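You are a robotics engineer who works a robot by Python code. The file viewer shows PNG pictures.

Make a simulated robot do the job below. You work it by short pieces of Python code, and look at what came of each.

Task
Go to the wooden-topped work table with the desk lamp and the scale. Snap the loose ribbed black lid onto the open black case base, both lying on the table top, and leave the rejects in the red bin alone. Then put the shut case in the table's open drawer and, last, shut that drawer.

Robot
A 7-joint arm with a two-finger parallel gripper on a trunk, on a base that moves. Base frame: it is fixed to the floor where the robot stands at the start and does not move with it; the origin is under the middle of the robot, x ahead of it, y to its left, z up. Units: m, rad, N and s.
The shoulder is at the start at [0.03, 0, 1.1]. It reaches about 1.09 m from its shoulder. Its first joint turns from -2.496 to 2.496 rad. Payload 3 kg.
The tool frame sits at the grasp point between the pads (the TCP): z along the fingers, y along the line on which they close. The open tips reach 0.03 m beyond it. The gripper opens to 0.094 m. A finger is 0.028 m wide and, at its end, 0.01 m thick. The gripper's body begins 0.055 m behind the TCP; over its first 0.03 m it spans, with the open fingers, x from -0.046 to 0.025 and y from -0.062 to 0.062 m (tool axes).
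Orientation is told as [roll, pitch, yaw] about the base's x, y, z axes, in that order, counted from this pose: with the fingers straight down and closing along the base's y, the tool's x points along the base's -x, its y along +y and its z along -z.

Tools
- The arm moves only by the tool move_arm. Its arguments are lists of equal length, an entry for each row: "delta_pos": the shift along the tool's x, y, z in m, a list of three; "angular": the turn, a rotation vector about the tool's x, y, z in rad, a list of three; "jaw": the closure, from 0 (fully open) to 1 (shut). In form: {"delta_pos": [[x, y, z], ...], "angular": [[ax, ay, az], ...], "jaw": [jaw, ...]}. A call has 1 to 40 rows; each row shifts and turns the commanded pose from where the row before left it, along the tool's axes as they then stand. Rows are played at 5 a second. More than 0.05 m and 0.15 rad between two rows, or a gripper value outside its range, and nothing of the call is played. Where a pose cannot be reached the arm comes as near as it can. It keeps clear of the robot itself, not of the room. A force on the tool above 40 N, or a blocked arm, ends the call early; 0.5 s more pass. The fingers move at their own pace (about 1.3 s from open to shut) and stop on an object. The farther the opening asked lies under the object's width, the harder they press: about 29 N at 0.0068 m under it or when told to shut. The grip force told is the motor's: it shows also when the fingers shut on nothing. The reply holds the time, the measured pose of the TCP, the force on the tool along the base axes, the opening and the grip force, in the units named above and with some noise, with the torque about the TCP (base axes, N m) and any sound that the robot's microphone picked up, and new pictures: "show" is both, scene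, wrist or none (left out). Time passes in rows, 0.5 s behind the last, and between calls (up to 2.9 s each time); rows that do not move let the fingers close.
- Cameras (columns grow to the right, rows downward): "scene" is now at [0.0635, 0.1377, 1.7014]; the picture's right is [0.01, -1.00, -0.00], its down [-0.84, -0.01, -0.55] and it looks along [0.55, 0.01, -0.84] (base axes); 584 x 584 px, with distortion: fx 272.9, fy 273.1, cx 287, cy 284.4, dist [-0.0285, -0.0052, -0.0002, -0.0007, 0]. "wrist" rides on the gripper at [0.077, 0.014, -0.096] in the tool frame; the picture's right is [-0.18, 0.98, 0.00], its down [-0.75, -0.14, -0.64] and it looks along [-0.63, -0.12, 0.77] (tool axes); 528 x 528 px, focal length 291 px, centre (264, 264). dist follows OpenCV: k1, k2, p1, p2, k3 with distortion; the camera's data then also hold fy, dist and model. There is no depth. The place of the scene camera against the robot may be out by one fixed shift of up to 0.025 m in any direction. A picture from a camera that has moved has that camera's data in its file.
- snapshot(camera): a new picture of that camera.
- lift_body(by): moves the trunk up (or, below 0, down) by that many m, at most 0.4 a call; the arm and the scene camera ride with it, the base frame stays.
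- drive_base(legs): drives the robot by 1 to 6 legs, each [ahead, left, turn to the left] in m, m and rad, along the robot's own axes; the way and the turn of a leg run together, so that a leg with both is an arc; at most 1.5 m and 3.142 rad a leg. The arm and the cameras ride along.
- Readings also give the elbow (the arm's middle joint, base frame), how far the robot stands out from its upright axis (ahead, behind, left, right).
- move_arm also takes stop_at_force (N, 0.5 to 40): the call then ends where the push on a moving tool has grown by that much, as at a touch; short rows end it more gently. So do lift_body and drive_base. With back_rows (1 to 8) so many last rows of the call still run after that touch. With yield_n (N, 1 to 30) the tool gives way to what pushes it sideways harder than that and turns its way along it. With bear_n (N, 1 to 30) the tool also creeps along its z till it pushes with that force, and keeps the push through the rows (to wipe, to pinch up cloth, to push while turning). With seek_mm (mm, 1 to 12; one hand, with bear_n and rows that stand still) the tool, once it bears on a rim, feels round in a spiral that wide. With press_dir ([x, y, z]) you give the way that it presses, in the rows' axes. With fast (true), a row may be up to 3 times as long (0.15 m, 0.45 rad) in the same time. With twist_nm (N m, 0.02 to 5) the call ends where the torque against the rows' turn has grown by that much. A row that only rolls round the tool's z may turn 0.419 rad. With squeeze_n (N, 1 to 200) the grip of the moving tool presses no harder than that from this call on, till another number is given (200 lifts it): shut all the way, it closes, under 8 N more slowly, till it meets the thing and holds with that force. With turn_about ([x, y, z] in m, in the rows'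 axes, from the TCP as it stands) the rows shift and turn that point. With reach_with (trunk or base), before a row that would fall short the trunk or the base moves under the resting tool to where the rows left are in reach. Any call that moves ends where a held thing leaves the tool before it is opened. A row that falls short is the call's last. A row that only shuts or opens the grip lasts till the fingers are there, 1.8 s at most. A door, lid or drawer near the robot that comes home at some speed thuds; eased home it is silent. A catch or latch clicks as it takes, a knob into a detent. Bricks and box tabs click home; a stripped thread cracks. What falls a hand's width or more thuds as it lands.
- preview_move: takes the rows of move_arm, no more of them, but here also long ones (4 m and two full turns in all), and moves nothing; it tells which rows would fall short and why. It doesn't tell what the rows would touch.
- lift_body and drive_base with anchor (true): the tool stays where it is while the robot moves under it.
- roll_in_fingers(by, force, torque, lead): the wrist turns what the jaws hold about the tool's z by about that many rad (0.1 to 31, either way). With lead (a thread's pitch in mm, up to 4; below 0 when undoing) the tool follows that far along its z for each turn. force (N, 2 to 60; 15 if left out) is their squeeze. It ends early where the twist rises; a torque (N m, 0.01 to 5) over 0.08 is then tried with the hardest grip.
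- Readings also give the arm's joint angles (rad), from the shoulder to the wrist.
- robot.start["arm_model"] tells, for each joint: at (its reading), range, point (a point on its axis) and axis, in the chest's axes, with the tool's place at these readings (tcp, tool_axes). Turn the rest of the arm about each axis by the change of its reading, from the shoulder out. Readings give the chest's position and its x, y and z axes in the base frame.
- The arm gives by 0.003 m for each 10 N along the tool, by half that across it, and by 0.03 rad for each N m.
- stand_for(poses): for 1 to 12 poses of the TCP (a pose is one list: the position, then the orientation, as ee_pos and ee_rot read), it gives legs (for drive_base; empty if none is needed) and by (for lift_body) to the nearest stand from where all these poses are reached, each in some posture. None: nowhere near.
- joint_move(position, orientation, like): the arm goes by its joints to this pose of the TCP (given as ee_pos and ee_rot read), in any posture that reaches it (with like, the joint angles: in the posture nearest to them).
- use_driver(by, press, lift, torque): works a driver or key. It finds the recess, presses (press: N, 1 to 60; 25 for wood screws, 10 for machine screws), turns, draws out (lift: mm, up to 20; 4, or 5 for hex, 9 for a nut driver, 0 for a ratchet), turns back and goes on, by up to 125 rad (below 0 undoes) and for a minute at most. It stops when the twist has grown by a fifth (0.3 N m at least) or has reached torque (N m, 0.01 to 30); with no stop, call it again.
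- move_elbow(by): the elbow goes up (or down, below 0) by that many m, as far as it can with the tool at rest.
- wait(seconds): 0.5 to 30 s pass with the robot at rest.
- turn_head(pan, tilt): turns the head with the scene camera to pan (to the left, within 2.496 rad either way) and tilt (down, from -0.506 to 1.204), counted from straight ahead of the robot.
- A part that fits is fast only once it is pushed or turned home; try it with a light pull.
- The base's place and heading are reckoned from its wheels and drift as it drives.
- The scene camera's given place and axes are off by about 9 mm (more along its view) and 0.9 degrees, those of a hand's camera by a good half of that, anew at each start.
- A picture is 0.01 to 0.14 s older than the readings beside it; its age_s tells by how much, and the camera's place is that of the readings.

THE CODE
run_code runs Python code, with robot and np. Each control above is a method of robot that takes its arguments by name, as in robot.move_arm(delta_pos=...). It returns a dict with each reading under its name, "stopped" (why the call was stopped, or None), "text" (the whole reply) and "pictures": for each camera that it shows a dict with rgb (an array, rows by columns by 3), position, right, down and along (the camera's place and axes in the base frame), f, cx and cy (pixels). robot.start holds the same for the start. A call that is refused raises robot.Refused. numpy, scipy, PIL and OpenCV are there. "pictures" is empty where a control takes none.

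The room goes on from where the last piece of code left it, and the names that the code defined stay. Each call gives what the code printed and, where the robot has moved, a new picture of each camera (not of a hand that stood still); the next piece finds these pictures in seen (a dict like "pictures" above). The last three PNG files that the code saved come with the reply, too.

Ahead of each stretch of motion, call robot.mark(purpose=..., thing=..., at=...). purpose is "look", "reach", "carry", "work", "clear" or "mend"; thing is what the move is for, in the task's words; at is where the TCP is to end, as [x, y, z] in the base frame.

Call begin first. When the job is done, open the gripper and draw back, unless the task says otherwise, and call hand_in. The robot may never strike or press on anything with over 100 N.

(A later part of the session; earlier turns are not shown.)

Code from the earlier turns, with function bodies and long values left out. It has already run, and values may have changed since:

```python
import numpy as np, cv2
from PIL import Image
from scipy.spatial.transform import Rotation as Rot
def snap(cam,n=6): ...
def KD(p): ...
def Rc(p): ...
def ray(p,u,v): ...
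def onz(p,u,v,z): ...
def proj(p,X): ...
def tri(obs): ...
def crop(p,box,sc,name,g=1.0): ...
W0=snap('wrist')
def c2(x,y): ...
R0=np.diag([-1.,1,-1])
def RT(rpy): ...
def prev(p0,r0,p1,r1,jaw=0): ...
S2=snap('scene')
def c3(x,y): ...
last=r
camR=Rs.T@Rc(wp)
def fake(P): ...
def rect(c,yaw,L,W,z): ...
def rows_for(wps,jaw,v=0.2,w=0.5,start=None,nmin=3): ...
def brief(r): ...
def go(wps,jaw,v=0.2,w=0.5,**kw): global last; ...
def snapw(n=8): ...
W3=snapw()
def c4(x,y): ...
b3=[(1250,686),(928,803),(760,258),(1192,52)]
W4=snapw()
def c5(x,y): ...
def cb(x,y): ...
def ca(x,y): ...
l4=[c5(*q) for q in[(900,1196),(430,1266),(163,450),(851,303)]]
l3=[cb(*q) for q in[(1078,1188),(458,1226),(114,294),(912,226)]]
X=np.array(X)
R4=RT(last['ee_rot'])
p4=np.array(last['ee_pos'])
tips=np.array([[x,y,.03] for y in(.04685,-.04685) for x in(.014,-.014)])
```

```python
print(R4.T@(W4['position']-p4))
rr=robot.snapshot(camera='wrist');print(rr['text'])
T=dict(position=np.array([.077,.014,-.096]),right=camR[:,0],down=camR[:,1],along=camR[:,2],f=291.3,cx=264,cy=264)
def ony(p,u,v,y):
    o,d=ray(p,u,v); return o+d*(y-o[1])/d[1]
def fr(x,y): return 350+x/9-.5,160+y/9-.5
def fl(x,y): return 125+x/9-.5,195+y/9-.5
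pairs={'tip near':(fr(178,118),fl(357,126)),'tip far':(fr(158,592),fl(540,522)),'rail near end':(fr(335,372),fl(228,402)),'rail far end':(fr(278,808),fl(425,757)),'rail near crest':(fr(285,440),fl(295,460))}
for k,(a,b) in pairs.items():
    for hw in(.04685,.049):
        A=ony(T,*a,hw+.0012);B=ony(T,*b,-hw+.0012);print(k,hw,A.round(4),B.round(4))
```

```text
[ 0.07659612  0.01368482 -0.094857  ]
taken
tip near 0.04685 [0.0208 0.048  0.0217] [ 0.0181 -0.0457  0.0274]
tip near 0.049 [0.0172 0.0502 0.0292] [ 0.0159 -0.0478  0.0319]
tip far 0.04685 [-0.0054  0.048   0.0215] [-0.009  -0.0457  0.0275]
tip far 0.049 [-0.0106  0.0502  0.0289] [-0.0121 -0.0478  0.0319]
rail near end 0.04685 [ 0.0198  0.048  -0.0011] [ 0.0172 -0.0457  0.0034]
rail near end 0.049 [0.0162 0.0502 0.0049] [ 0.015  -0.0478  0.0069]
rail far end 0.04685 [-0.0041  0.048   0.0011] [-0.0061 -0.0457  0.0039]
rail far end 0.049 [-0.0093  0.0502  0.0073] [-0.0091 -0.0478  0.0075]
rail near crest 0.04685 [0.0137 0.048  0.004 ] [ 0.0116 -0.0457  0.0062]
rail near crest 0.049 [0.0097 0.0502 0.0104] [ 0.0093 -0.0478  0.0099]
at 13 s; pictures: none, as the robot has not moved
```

```python
camT=np.array([.077,.014,-.096])
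def pose_of(p):
    U,_,Vt=np.linalg.svd(Rc(p)@camR.T);R=U@Vt
    return np.r_[np.array(p['position'])-R@camT,Rot.from_matrix(R@R0.T).as_euler('xyz')]
def now(): return pose_of(robot.snapshot(camera='wrist')['pictures']['wrist'])
print(pose_of(W3),pose_of(W4),now())
def cat(*rs): return {k:sum([r[k] for r in rs],[]) for k in('delta_pos','angular','jaw')}
def still(n,jaw): return dict(delta_pos=[[0,0,0]]*n,angular=[[0,0,0]]*n,jaw=[float(jaw)]*n)
def run(rows,**kw):
    global last
    pv=robot.preview_move(**rows)['text']
    if 'every row' not in pv: print('NOT MOVED',pv);return None
    last=robot.move_arm(**rows,**kw);brief(last);return last
robot.mark(purpose='reach',thing='ribbed black lid',at=[0.7494,-0.3017,0.913])
r=run(rows_for([[.7494,-.3017,.913,0,0,-.0086]],0.12,v=0.06,start=now()))
W5=snapw();print(pose_of(W5))
crop(W5,(110,40,440,330),4,'a.png',0.55)
```

```text
[ 6.75897685e-01 -2.34396142e-01  1.02879070e+00  2.18028470e-03
  1.02664867e-03  1.00619993e-01] [ 0.74741122 -0.30216592  0.95900288  0.00134998  0.00101764 -0.00644738] [ 0.74741122 -0.30216592  0.95900288  0.00134998  0.00101764 -0.00644738]
{'stopped': None, 'time_s': 14.2, 'ee_pos': [0.7481, -0.3022, 0.9135], 'ee_rot': [0.001, 0.004, -0.008], 'ft_force': [0.9, 0.3, 0.2], 'torque': [0.0, 0.0, -0.04], 'opening': 0.0831, 'grip_force': 0.2, 'joint angles': [0.22, 0.44, -0.122, 0.211, 0.073, 0.323, -0.024]} []
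[ 0.74937489 -0.30181373  0.91423318  0.0016084   0.00579267 -0.00481823]
at 14 s; pictures: scene, wrist, a.png
```

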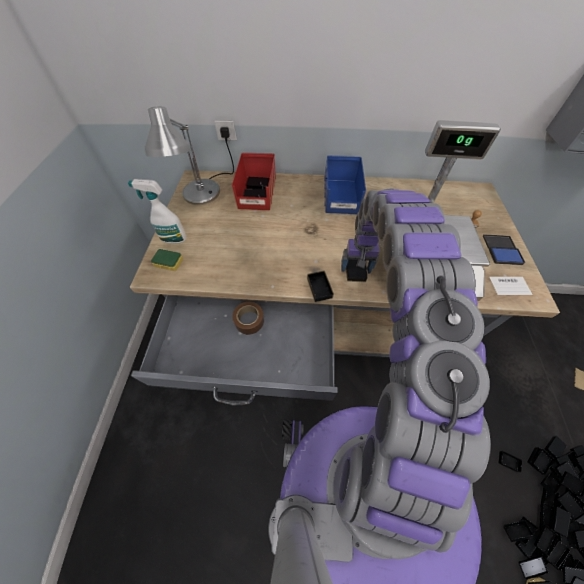

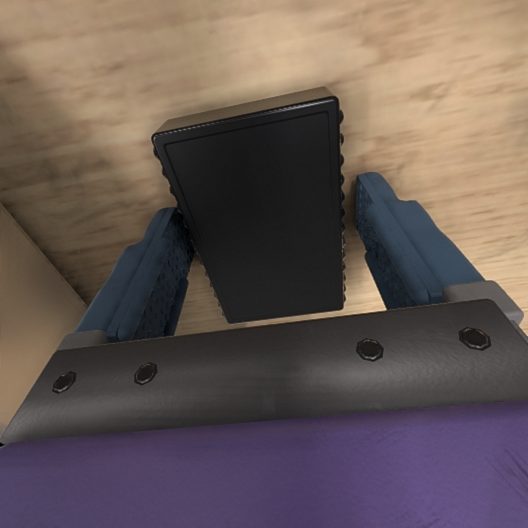

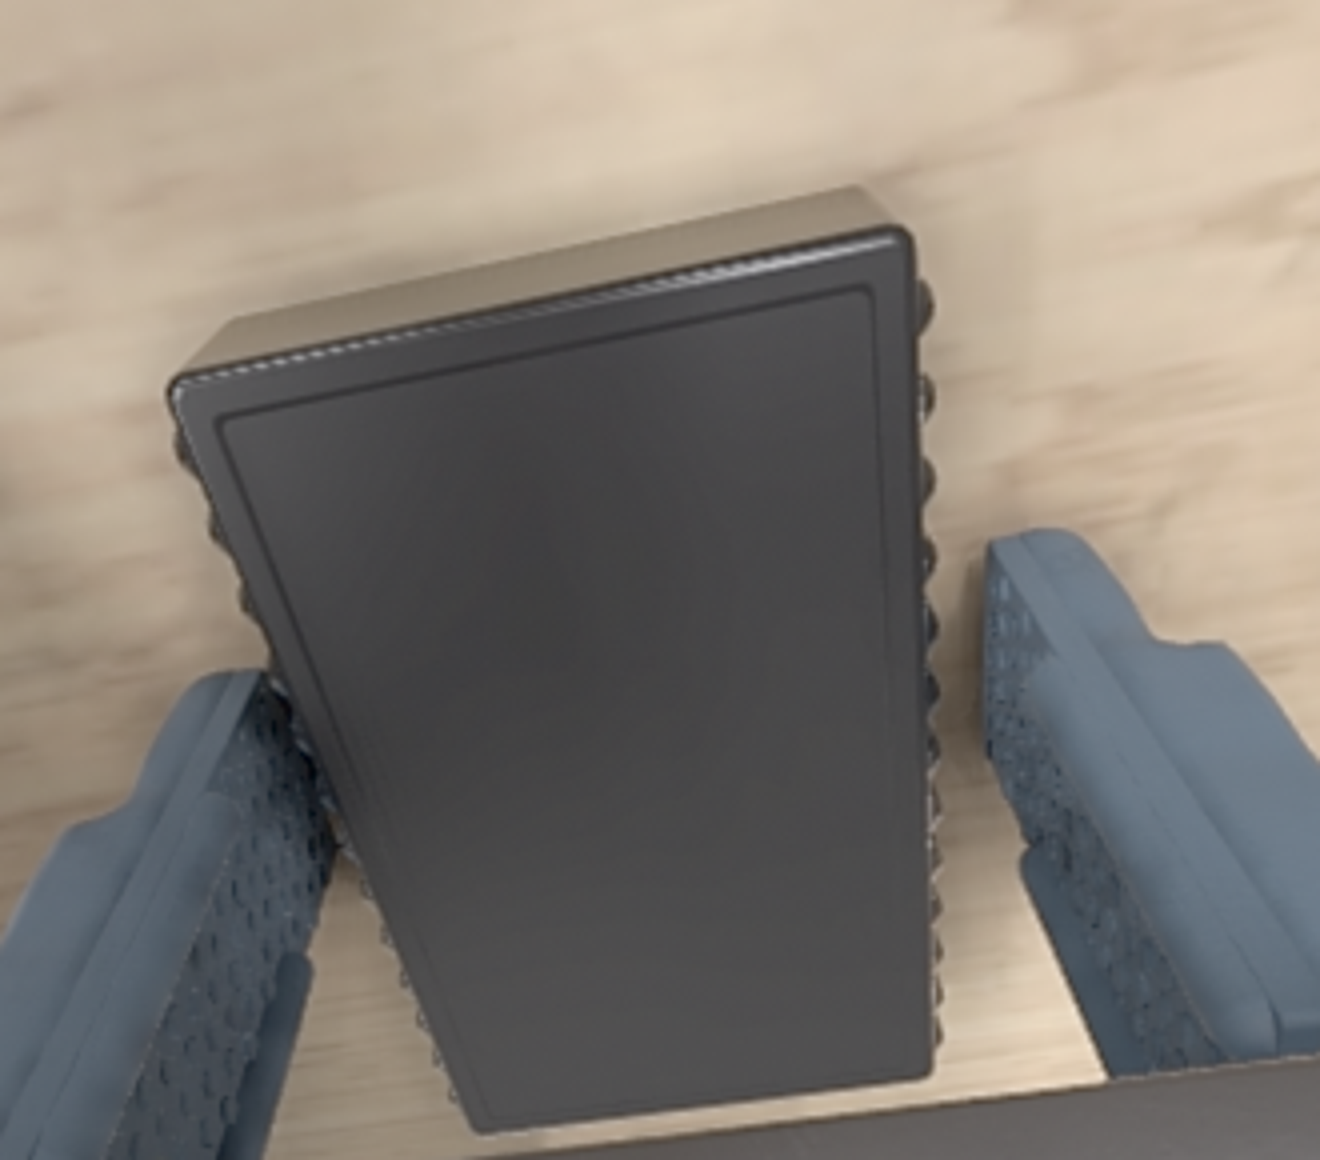

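```python
def c6(x,y): return 110+x/4-.5,40+y/4-.5
l5=[c6(*q) for q in[(936,1077),(470,1139),(160,379),(913,218)]]
X=[]
for a,b,c in zip(l3,l4,l5):
    x,e=tri([(W3,*a),(W4,*b),(W5,*c)]);X.append(x);print(x.round(4),np.round(e,4))
X=np.array(X);print(X.mean(0),[round(np.linalg.norm(X[i]-X[(i+1)%4]),4) for i in range(4)])
if abs(X[:,2].mean()-.903)<.004:
    r=run(still(1,1))
    W6=snapw();print(pose_of(W6))
    crop(W6,(110,40,440,330),4,'a.png',0.55)
```

```text
[ 0.799  -0.268   0.9039] [0.0002 0.0004 0.0002]
[ 0.7967 -0.3323  0.9064] [0.0004 0.0002 0.0005]
[ 0.6944 -0.3318  0.9049] [0.0006 0.0006 0.0002]
[ 0.6953 -0.2674  0.902 ] [0.0002 0.0003 0.0001]
[ 0.74634586 -0.29986763  0.90433081] [np.float64(0.0643), np.float64(0.1023), np.float64(0.0646), np.float64(0.1037)]
{'stopped': None, 'time_s': 15.3, 'ee_pos': [0.7485, -0.3005, 0.9149], 'ee_rot': [0.001, -0.002, -0.007], 'ft_force': [-0.6, 0.0, 1.5], 'torque': [0.02, -0.1, 0.0], 'opening': 0.069, 'grip_force': 28.6, 'joint angles': [0.218, 0.438, -0.122, 0.215, 0.075, 0.318, -0.024]} []
[ 0.75029534 -0.30039787  0.91558166  0.00128164 -0.00388048 -0.00544291]
at 15 s; pictures: scene, wrist, a.png
```

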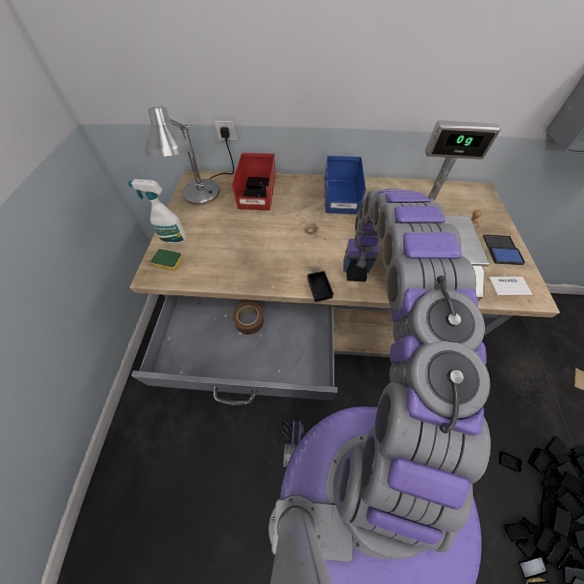

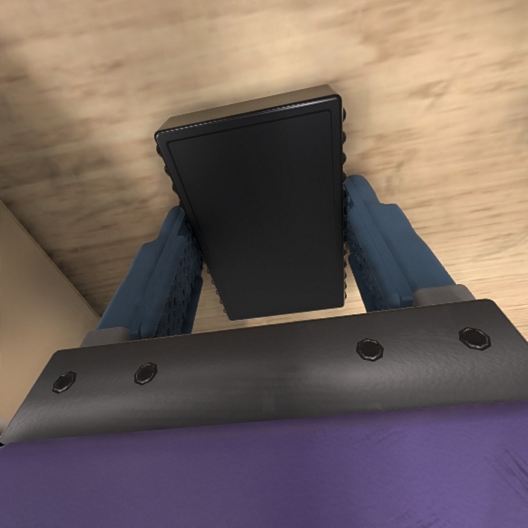

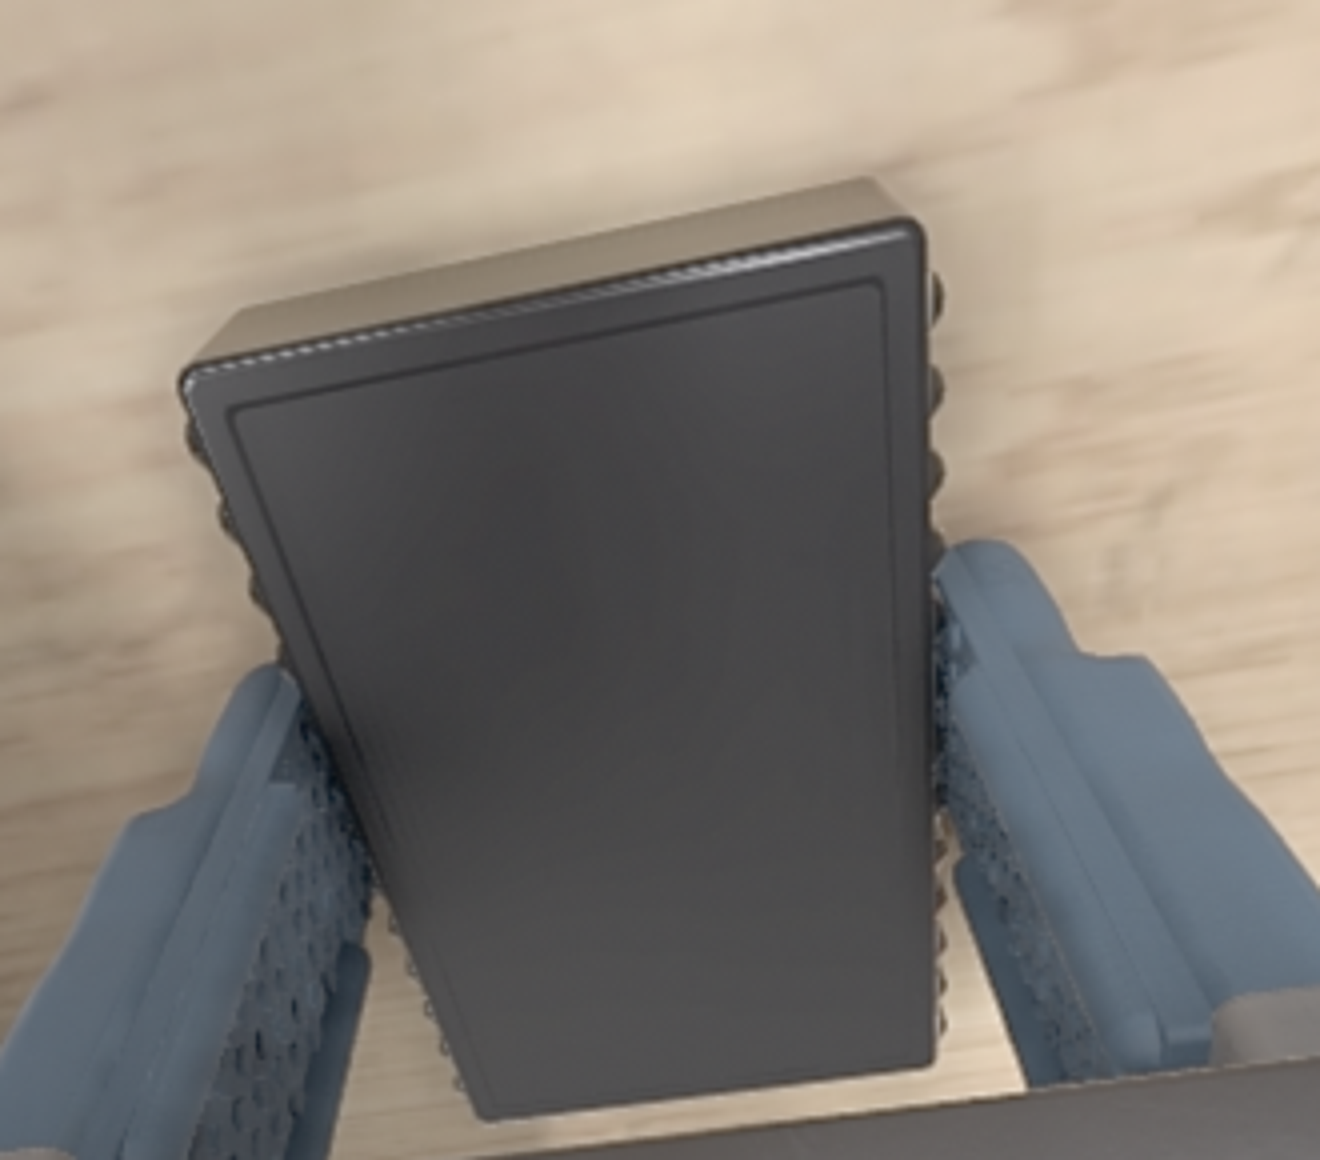

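```python
robot.mark(purpose='carry',thing='ribbed black lid',at=[0.6618,-0.1679,0.945])
r=run(rows_for([[.745,-.294,.957,0,0,.01],[.705,-.235,.982,0,0,.16],[.6605,-.1683,.975,0,0,.316]],1,v=0.12,start=now()))
W7=snapw();S7=snap('scene');print(pose_of(W7))
crop(W7,(110,20,440,330),4,'a.png',0.55)
crop(W7,(145,45,355,155),7,'b.png',0.55)
```

```text
{'stopped': None, 'time_s': 18.5, 'ee_pos': [0.6599, -0.1683, 0.9735], 'ee_rot': [-0.006, 0.002, 0.312], 'ft_force': [0.1, -0.1, -0.4], 'torque': [0.0, 0.0, -0.03], 'opening': 0.069, 'grip_force': 28.7, 'joint angles': [-0.005, 0.325, -0.162, 0.354, 0.262, 0.248, -0.239]} []
[ 0.65952069 -0.16796031  0.97312322 -0.00345495  0.00163438  0.31317921]
at 19 s; pictures: scene, wrist, a.png, b.png
```

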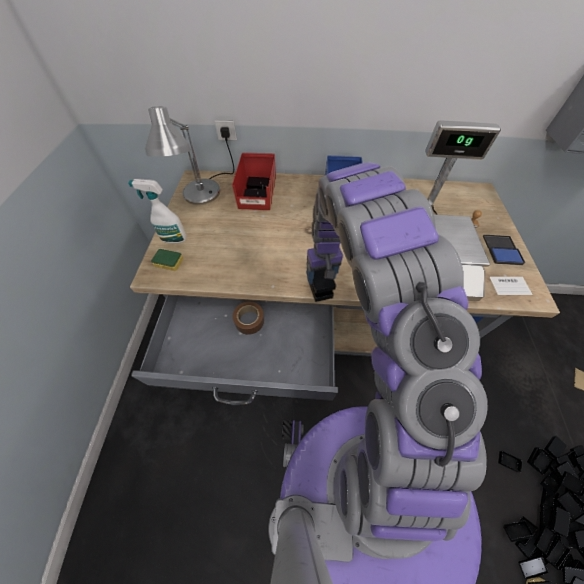

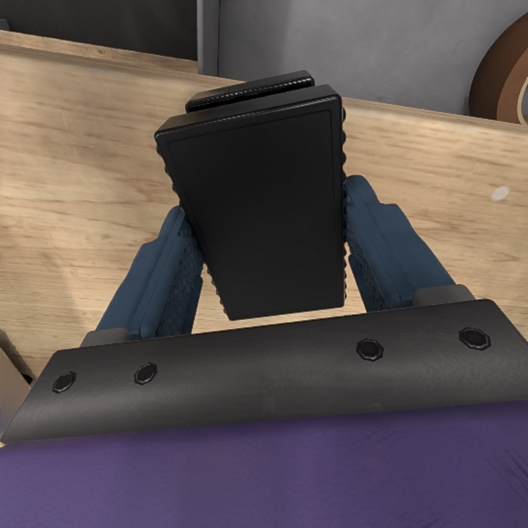

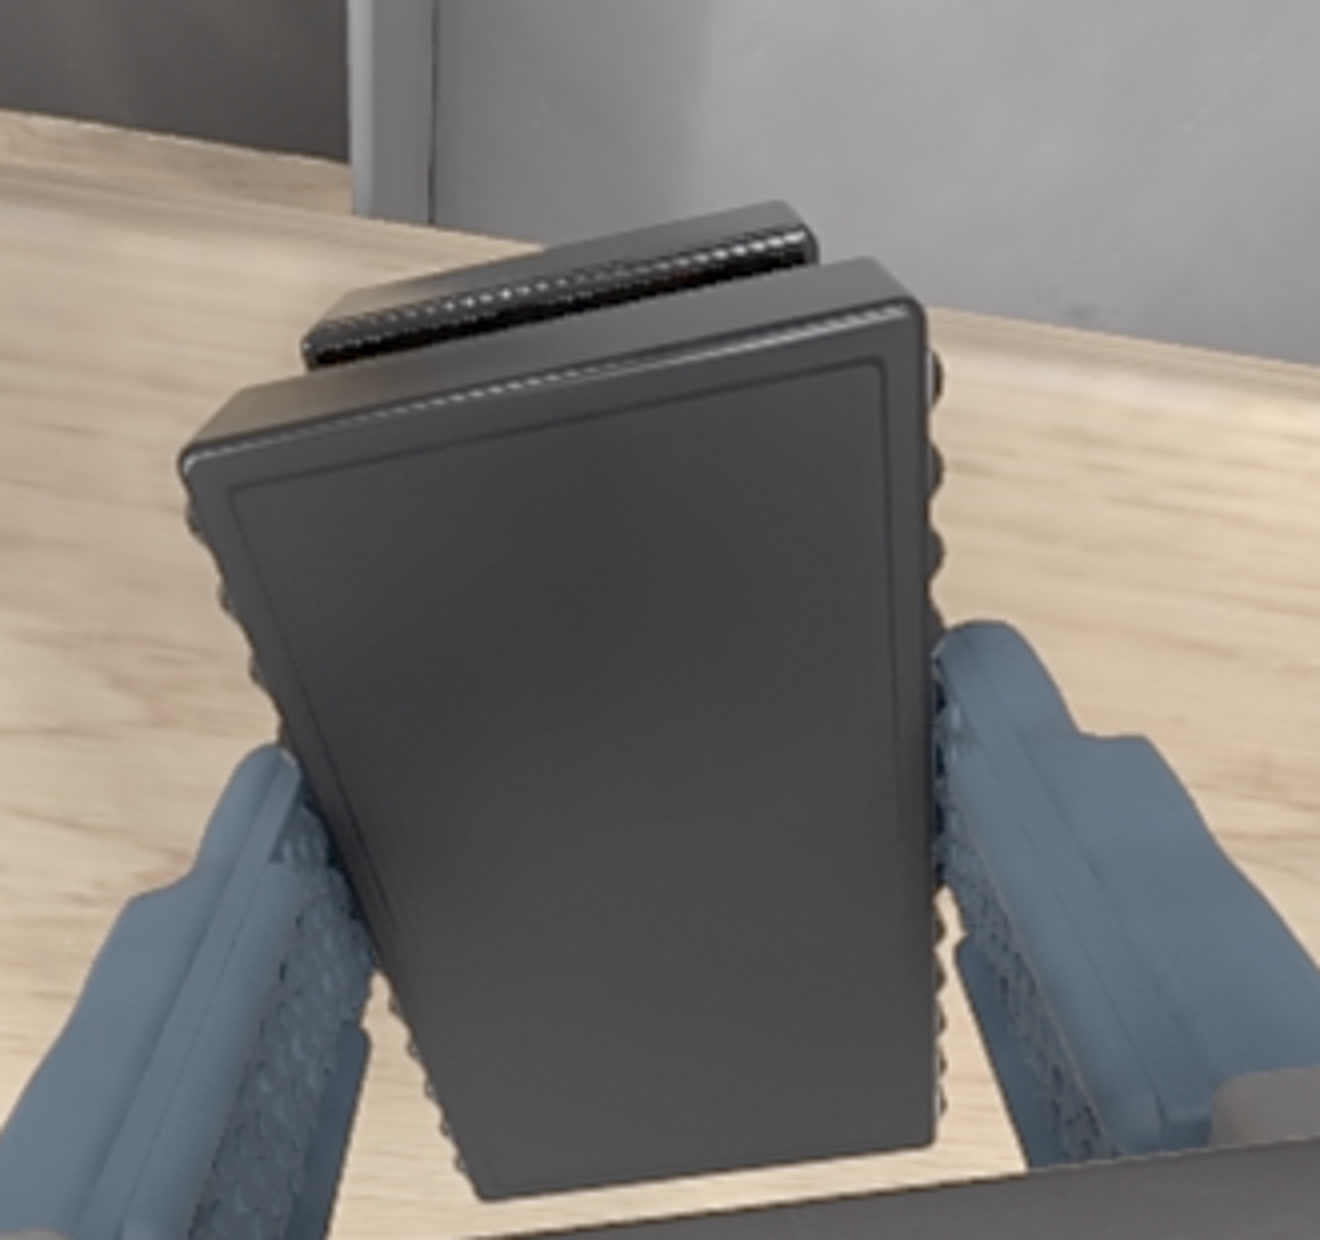

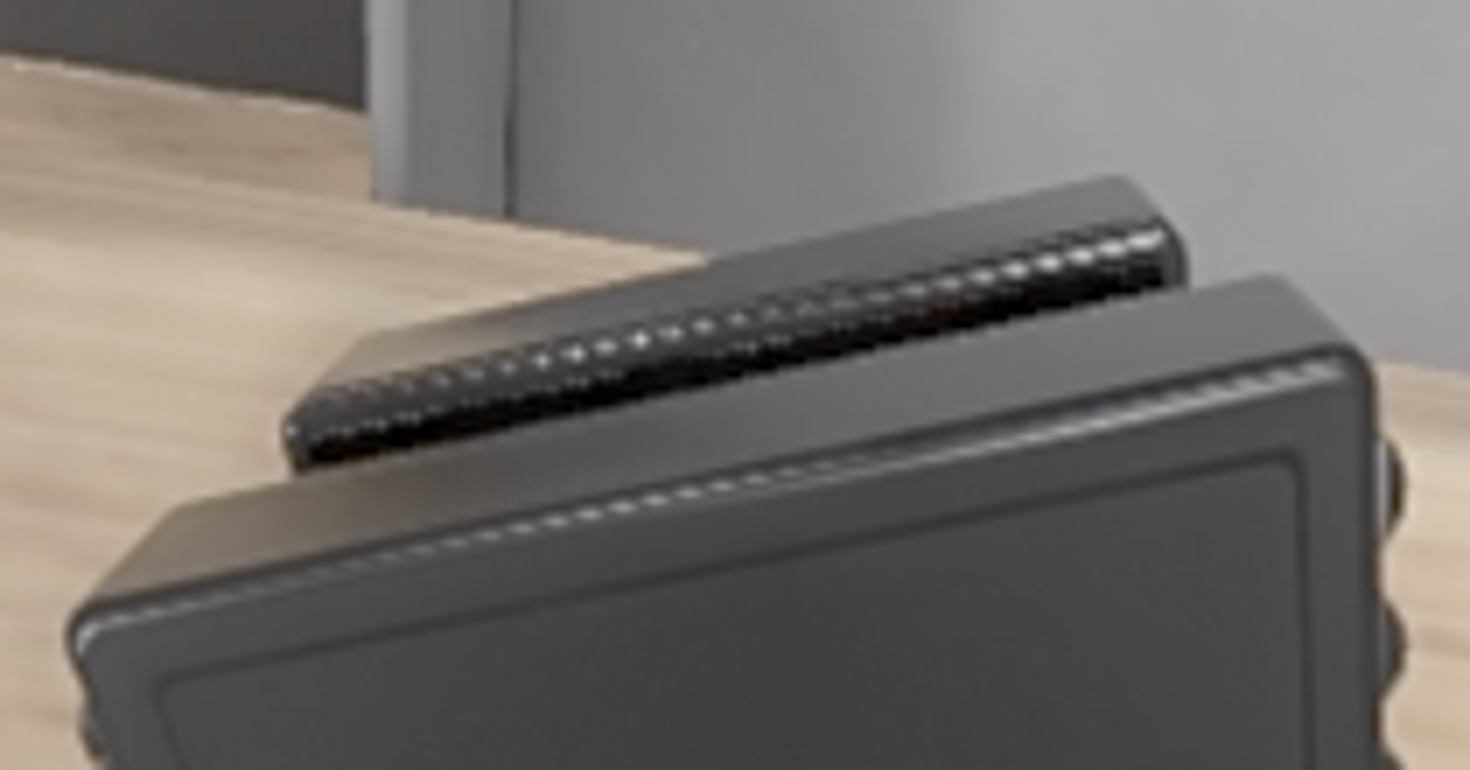

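```python
from scipy.optimize import least_squares
def c7(x,y): return 145+x/7-.5,45+y/7-.5
def c8(x,y): return 448+x/9-.5,y/9-.5
print('bot near +y',tri([(W3,*ca(738,90)),(W7,*c7(1125,170))]))
print('bot near -y',tri([(W3,*ca(90,415)),(W7,*c7(355,336))]))
print('top near +y',tri([(W3,*ca(858,76)),(W7,*c7(1188,222))]))
print('bot far -y',onz(W4,*c8(292,738),.88))
def ortho(p,z,c,yaw,hw=.075,res=.0002,g=.55):
    n=int(2*hw/res);a=np.array([np.cos(yaw),np.sin(yaw)]);b=np.array([-a[1],a[0]])
    t=(np.arange(n)-n/2)*res;B,A=np.meshgrid(t,t)
    X=np.c_[(np.array(c)+A.reshape(-1,1)*a+B.reshape(-1,1)*b),np.full(n*n,z)]
    cc=(X-p['position'])@Rc(p);uv=(cc[:,:2]/cc[:,2:]*p['f']+[p['cx'],p['cy']]).reshape(n,n,2).astype(np.float32)
    im=cv2.remap(p['rgbf'].astype(np.float32),uv[...,0],uv[...,1],cv2.INTER_CUBIC)
    return (255*(np.clip(im,0,255)/255)**g).astype(np.uint8)
Image.fromarray(np.hstack([ortho(W3,.906,[.658,-.168],.313),ortho(W7,.906,[.658,-.168],.313)])).save('a.png')
Image.fromarray(np.hstack([ortho(W4,.906,[.658,-.168],.313),ortho(W7,.9043+.9731-.9156,[.658,-.168],.313)])).save('b.png')
```

```text
bot near +y (array([ 0.60006427, -0.15345629,  0.87677078]), [np.float64(0.00048253420056747876), np.float64(0.0004825342005676598)])
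bot near -y (array([ 0.61931703, -0.21384491,  0.8774339 ]), [np.float64(0.0005988074057927578), np.float64(0.0005988074057925976)])
top near +y (array([ 0.59985978, -0.15197691,  0.90381962]), [np.float64(0.0003734412210982817), np.float64(0.00037344122109835855)])
bot far -y [ 0.71563502 -0.18333562  0.88      ]
at 19 s; pictures: a.png, b.png
```

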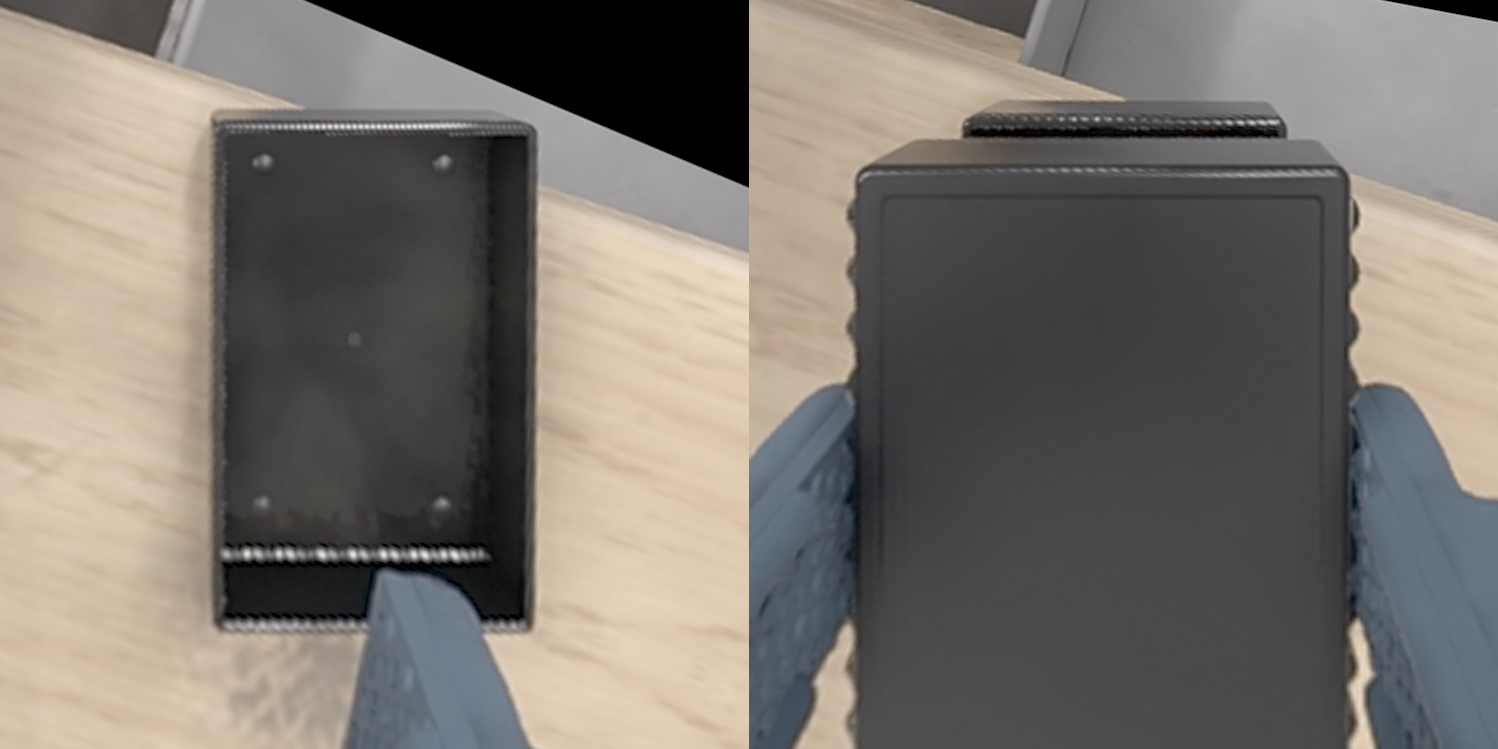

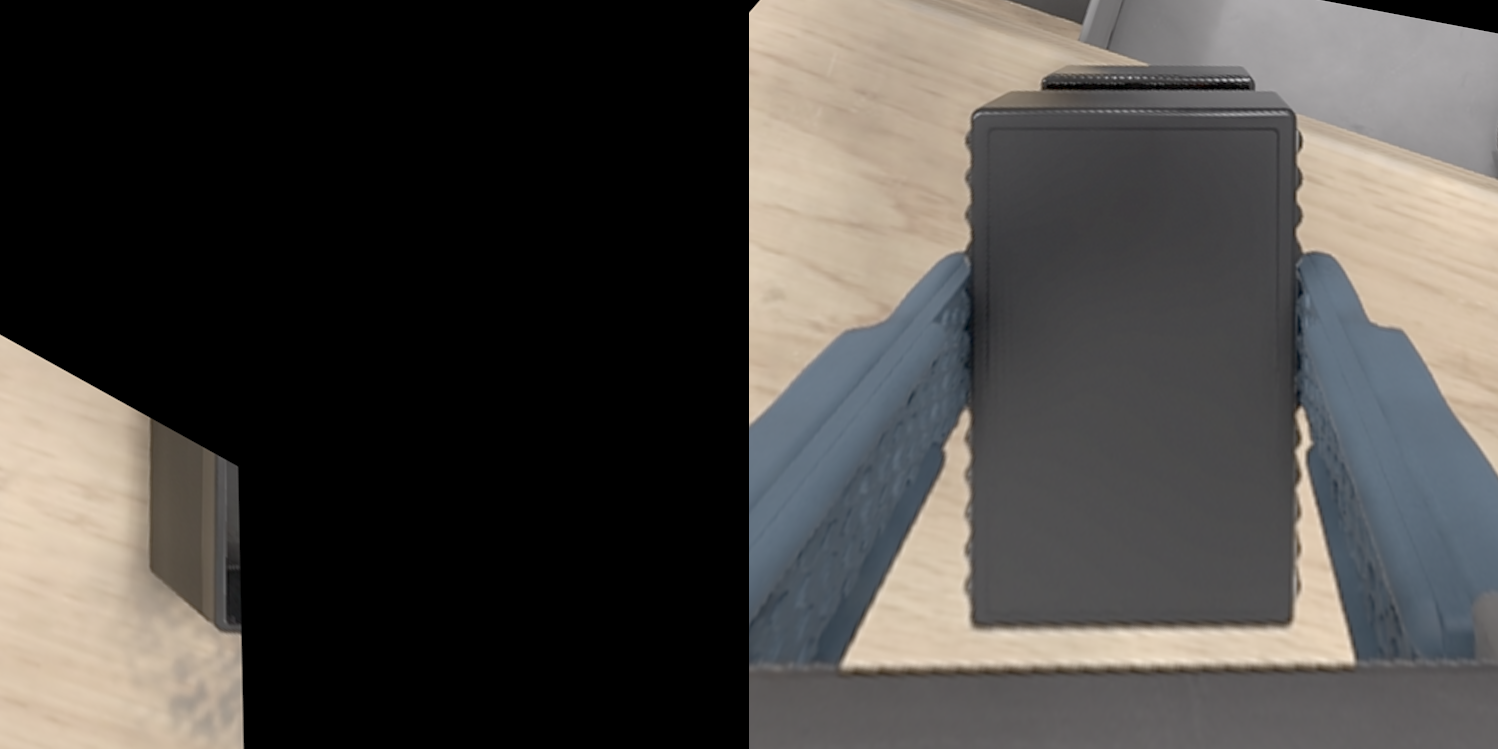

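```python
ya=.313;A=np.array([np.cos(ya),np.sin(ya),0]);B=np.array([-A[1],A[0],0])
P=now();Q=P.copy();Q[:3]+=.0013*A-.0017*B;Q[2]=.950;Q[3]+=.003
r=run(cat(rows_for([Q],1,v=0.04,start=P),still(1,1)),stop_at_force=4)
W8=snapw();P8=pose_of(W8);print(P8,Q)
def ortho2(p,z,g=.55):
    im=ortho(p,z,[.658,-.168],.313,hw=.06,res=.0001,g=g)[:220,150:1050].copy()
    for x in(450-324,450+324): cv2.line(im,(x,0),(x,30),(255,0,0),1);cv2.line(im,(x,190),(x,220),(255,0,0),1)
    cv2.line(im,(0,80),(100,80),(255,0,0),1);cv2.line(im,(800,80),(900,80),(255,0,0),1)
    return im
def show(p,name):
    P=pose_of(p)
    Image.fromarray(np.vstack([ortho2(p,.878),ortho2(p,.905),ortho2(p,P[2]-.0346),ortho2(p,P[2]-.0113)])).resize((1350,1320),Image.BICUBIC).save(name)
show(W8,'a.png');show(W7,'b.png')
```

```text
{'stopped': None, 'time_s': 20.1, 'ee_pos': [0.6617, -0.1696, 0.9504], 'ee_rot': [-0.006, 0.002, 0.312], 'ft_force': [-0.5, 0.2, -0.6], 'torque': [-0.03, -0.01, 0.02], 'opening': 0.069, 'grip_force': 28.8, 'joint angles': [0.002, 0.34, -0.164, 0.351, 0.255, 0.236, -0.234]} []
[ 0.66089721 -0.16845375  0.9494651  -0.00317752  0.00364293  0.316293  ] [ 6.61280983e-01 -1.69177421e-01  9.50000000e-01 -4.54949884e-04
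  1.63438041e-03  3.13179213e-01]
at 20 s; pictures: scene, wrist, a.png, b.png
```

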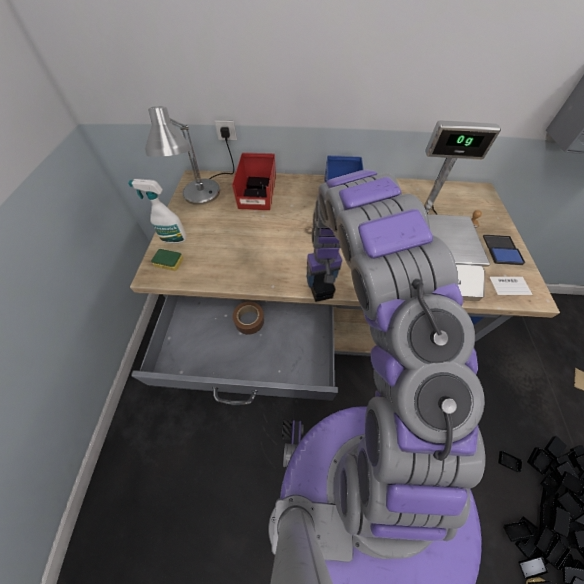

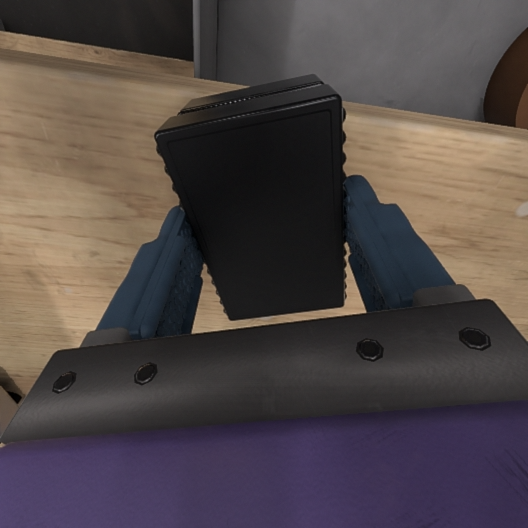

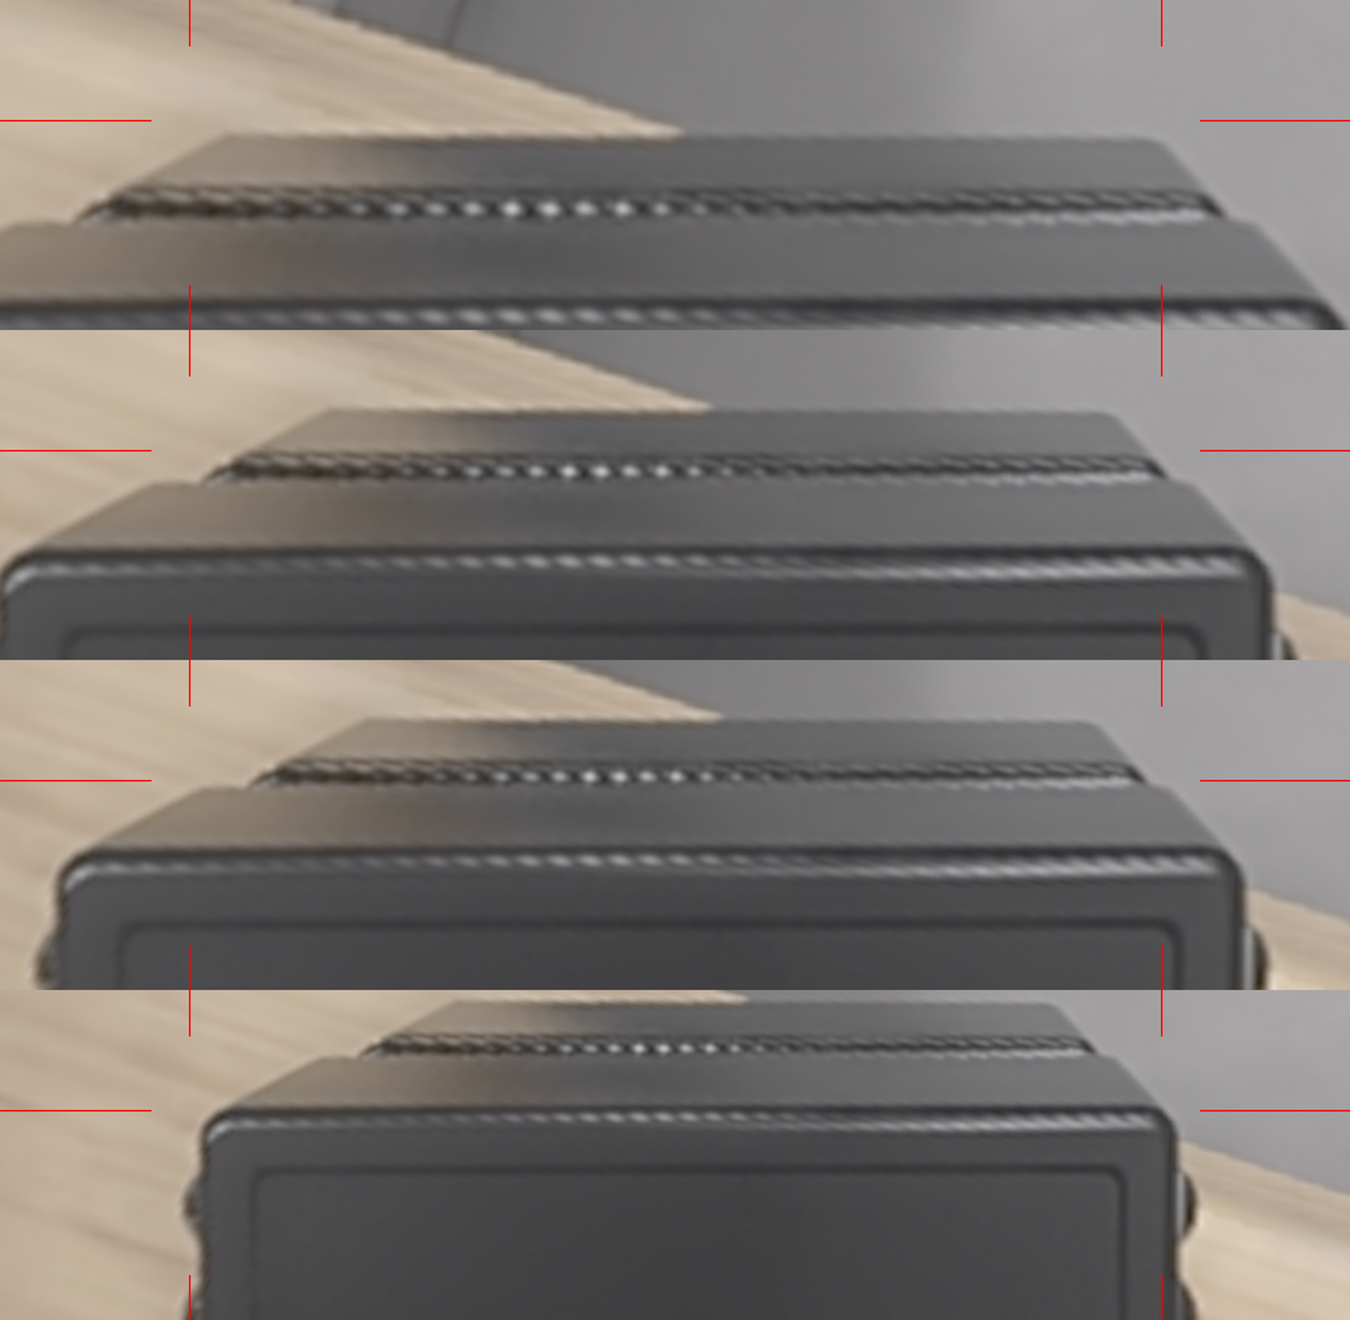

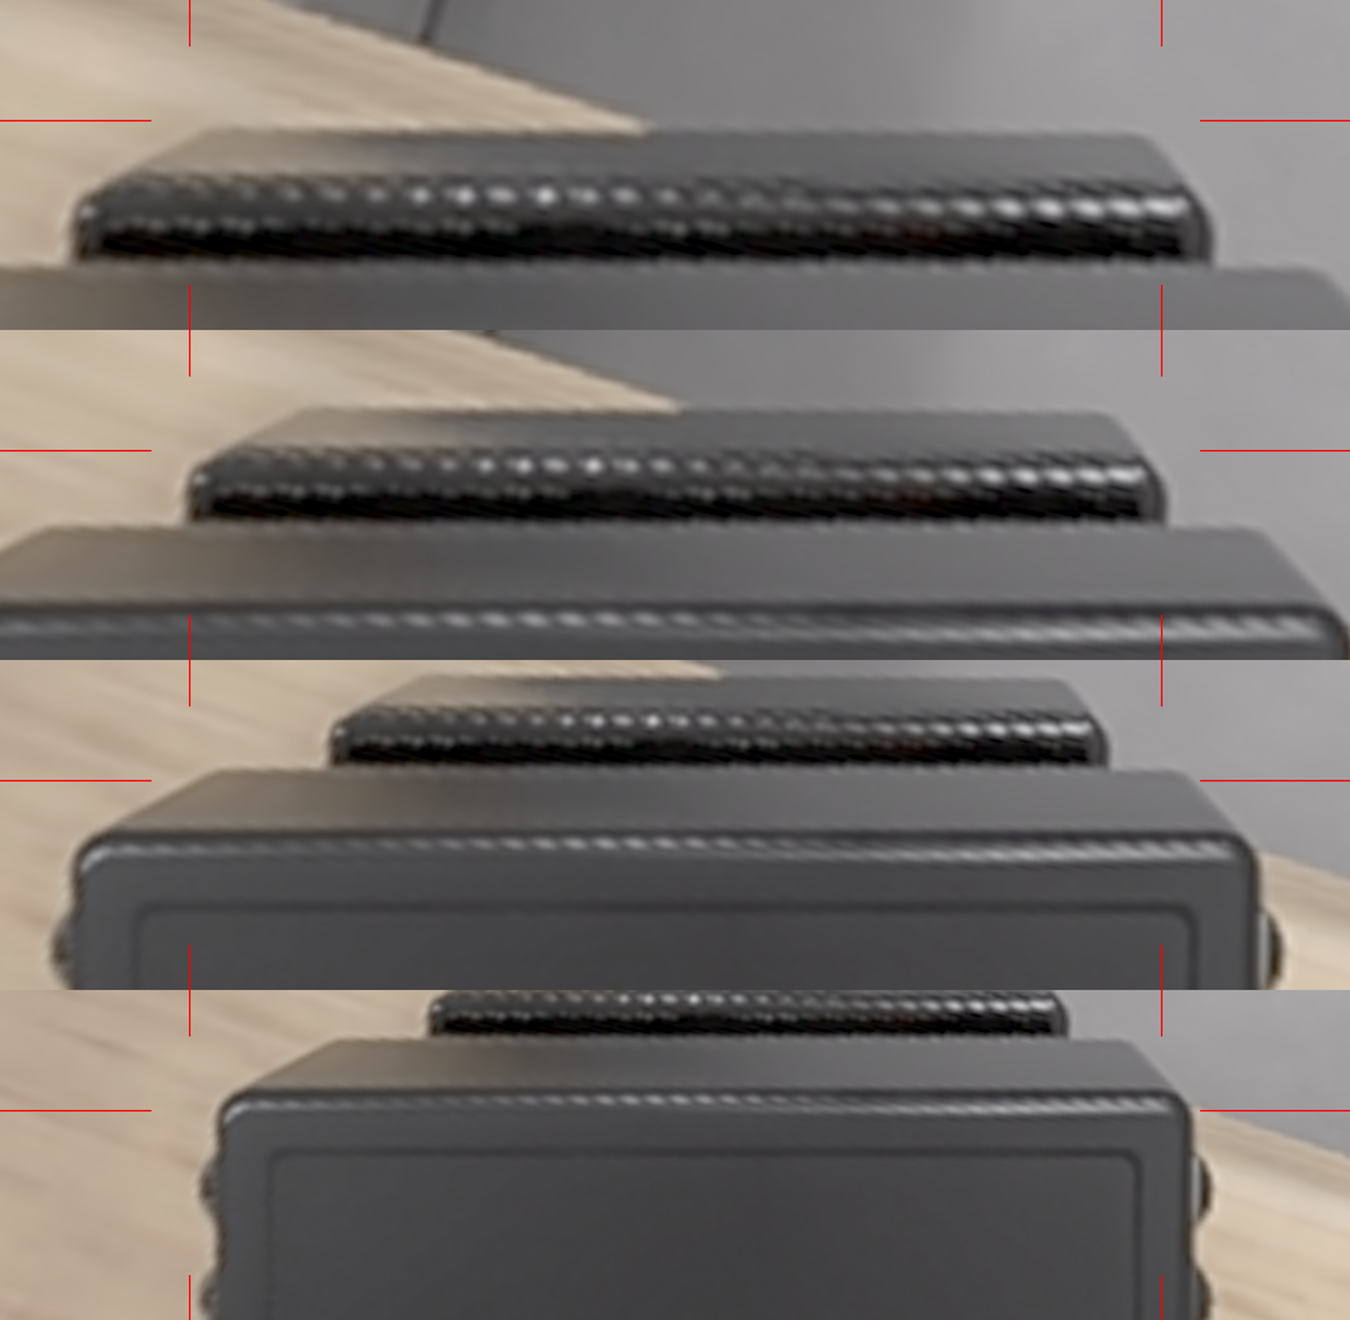

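```python
robot.mark(purpose='work',thing='ribbed black lid onto the case base',at=[0.6613,-0.1683,0.935])
P=now();Q=P.copy();Q[:3]+=.0004*A;Q[2]=.928
r=run(rows_for([Q],1,v=0.012,start=P),stop_at_force=5);print(r['text'])
W9=snapw();P9=pose_of(W9);print(P9)
show(W9,'a.png')
```

```text
{'stopped': "stopped in row 7: the force on the tool changed by as much as was asked; the commanded pose now lies on the row's line, as far along as the tool got", 'time_s': 22.1, 'ee_pos': [0.6598, -0.1695, 0.9425], 'ee_rot': [-0.004, 0.01, 0.313], 'ft_force': [-0.5, 0.0, 1.9], 'torque': [0.0, 0.08, -0.01], 'opening': 0.069, 'grip_force': 29.1, 'joint angles': [0.007, 0.349, -0.169, 0.346, 0.25, 0.237, -0.223]} []
time_s: 22.1
ee_pos: [0.6598, -0.1695, 0.9425]
ee_rot: [-0.004, 0.01, 0.313]
ft_force: [-0.5, 0.0, 1.9]
torque: [0.0, 0.08, -0.01]
opening: 0.069
grip_force: 29.1
joint angles: [0.007, 0.349, -0.169, 0.346, 0.25, 0.237, -0.223]
elbow: [0.529, -0.1794, 1.3615]
joints allow a turn about the tool's z of: [3.142, -2.793]
trunk travel left (down, up): [-0.192, 0.198]
robot x, y, heading: [0.0731, -0.2556, -0.009]
stands out: [0.643, 0.284, 0.262, 0.262]
chest position: [0.0765, -0.256, 1.1843]
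chest axes: [[1.0, -0.0074, -0.0027], [0.0074, 1.0, -0.0012], [0.0027, 0.0012, 1.0]]
head pan, tilt: [0.099, 0.988]
stopped in row 7: the force on the tool changed by as much as was asked; the commanded pose now lies on the row's line, as far along as the tool got
[ 0.66087758 -0.16929615  0.94052565 -0.00564695  0.01249948  0.31431645]
at 22 s; pictures: scene, wrist, a.png
```

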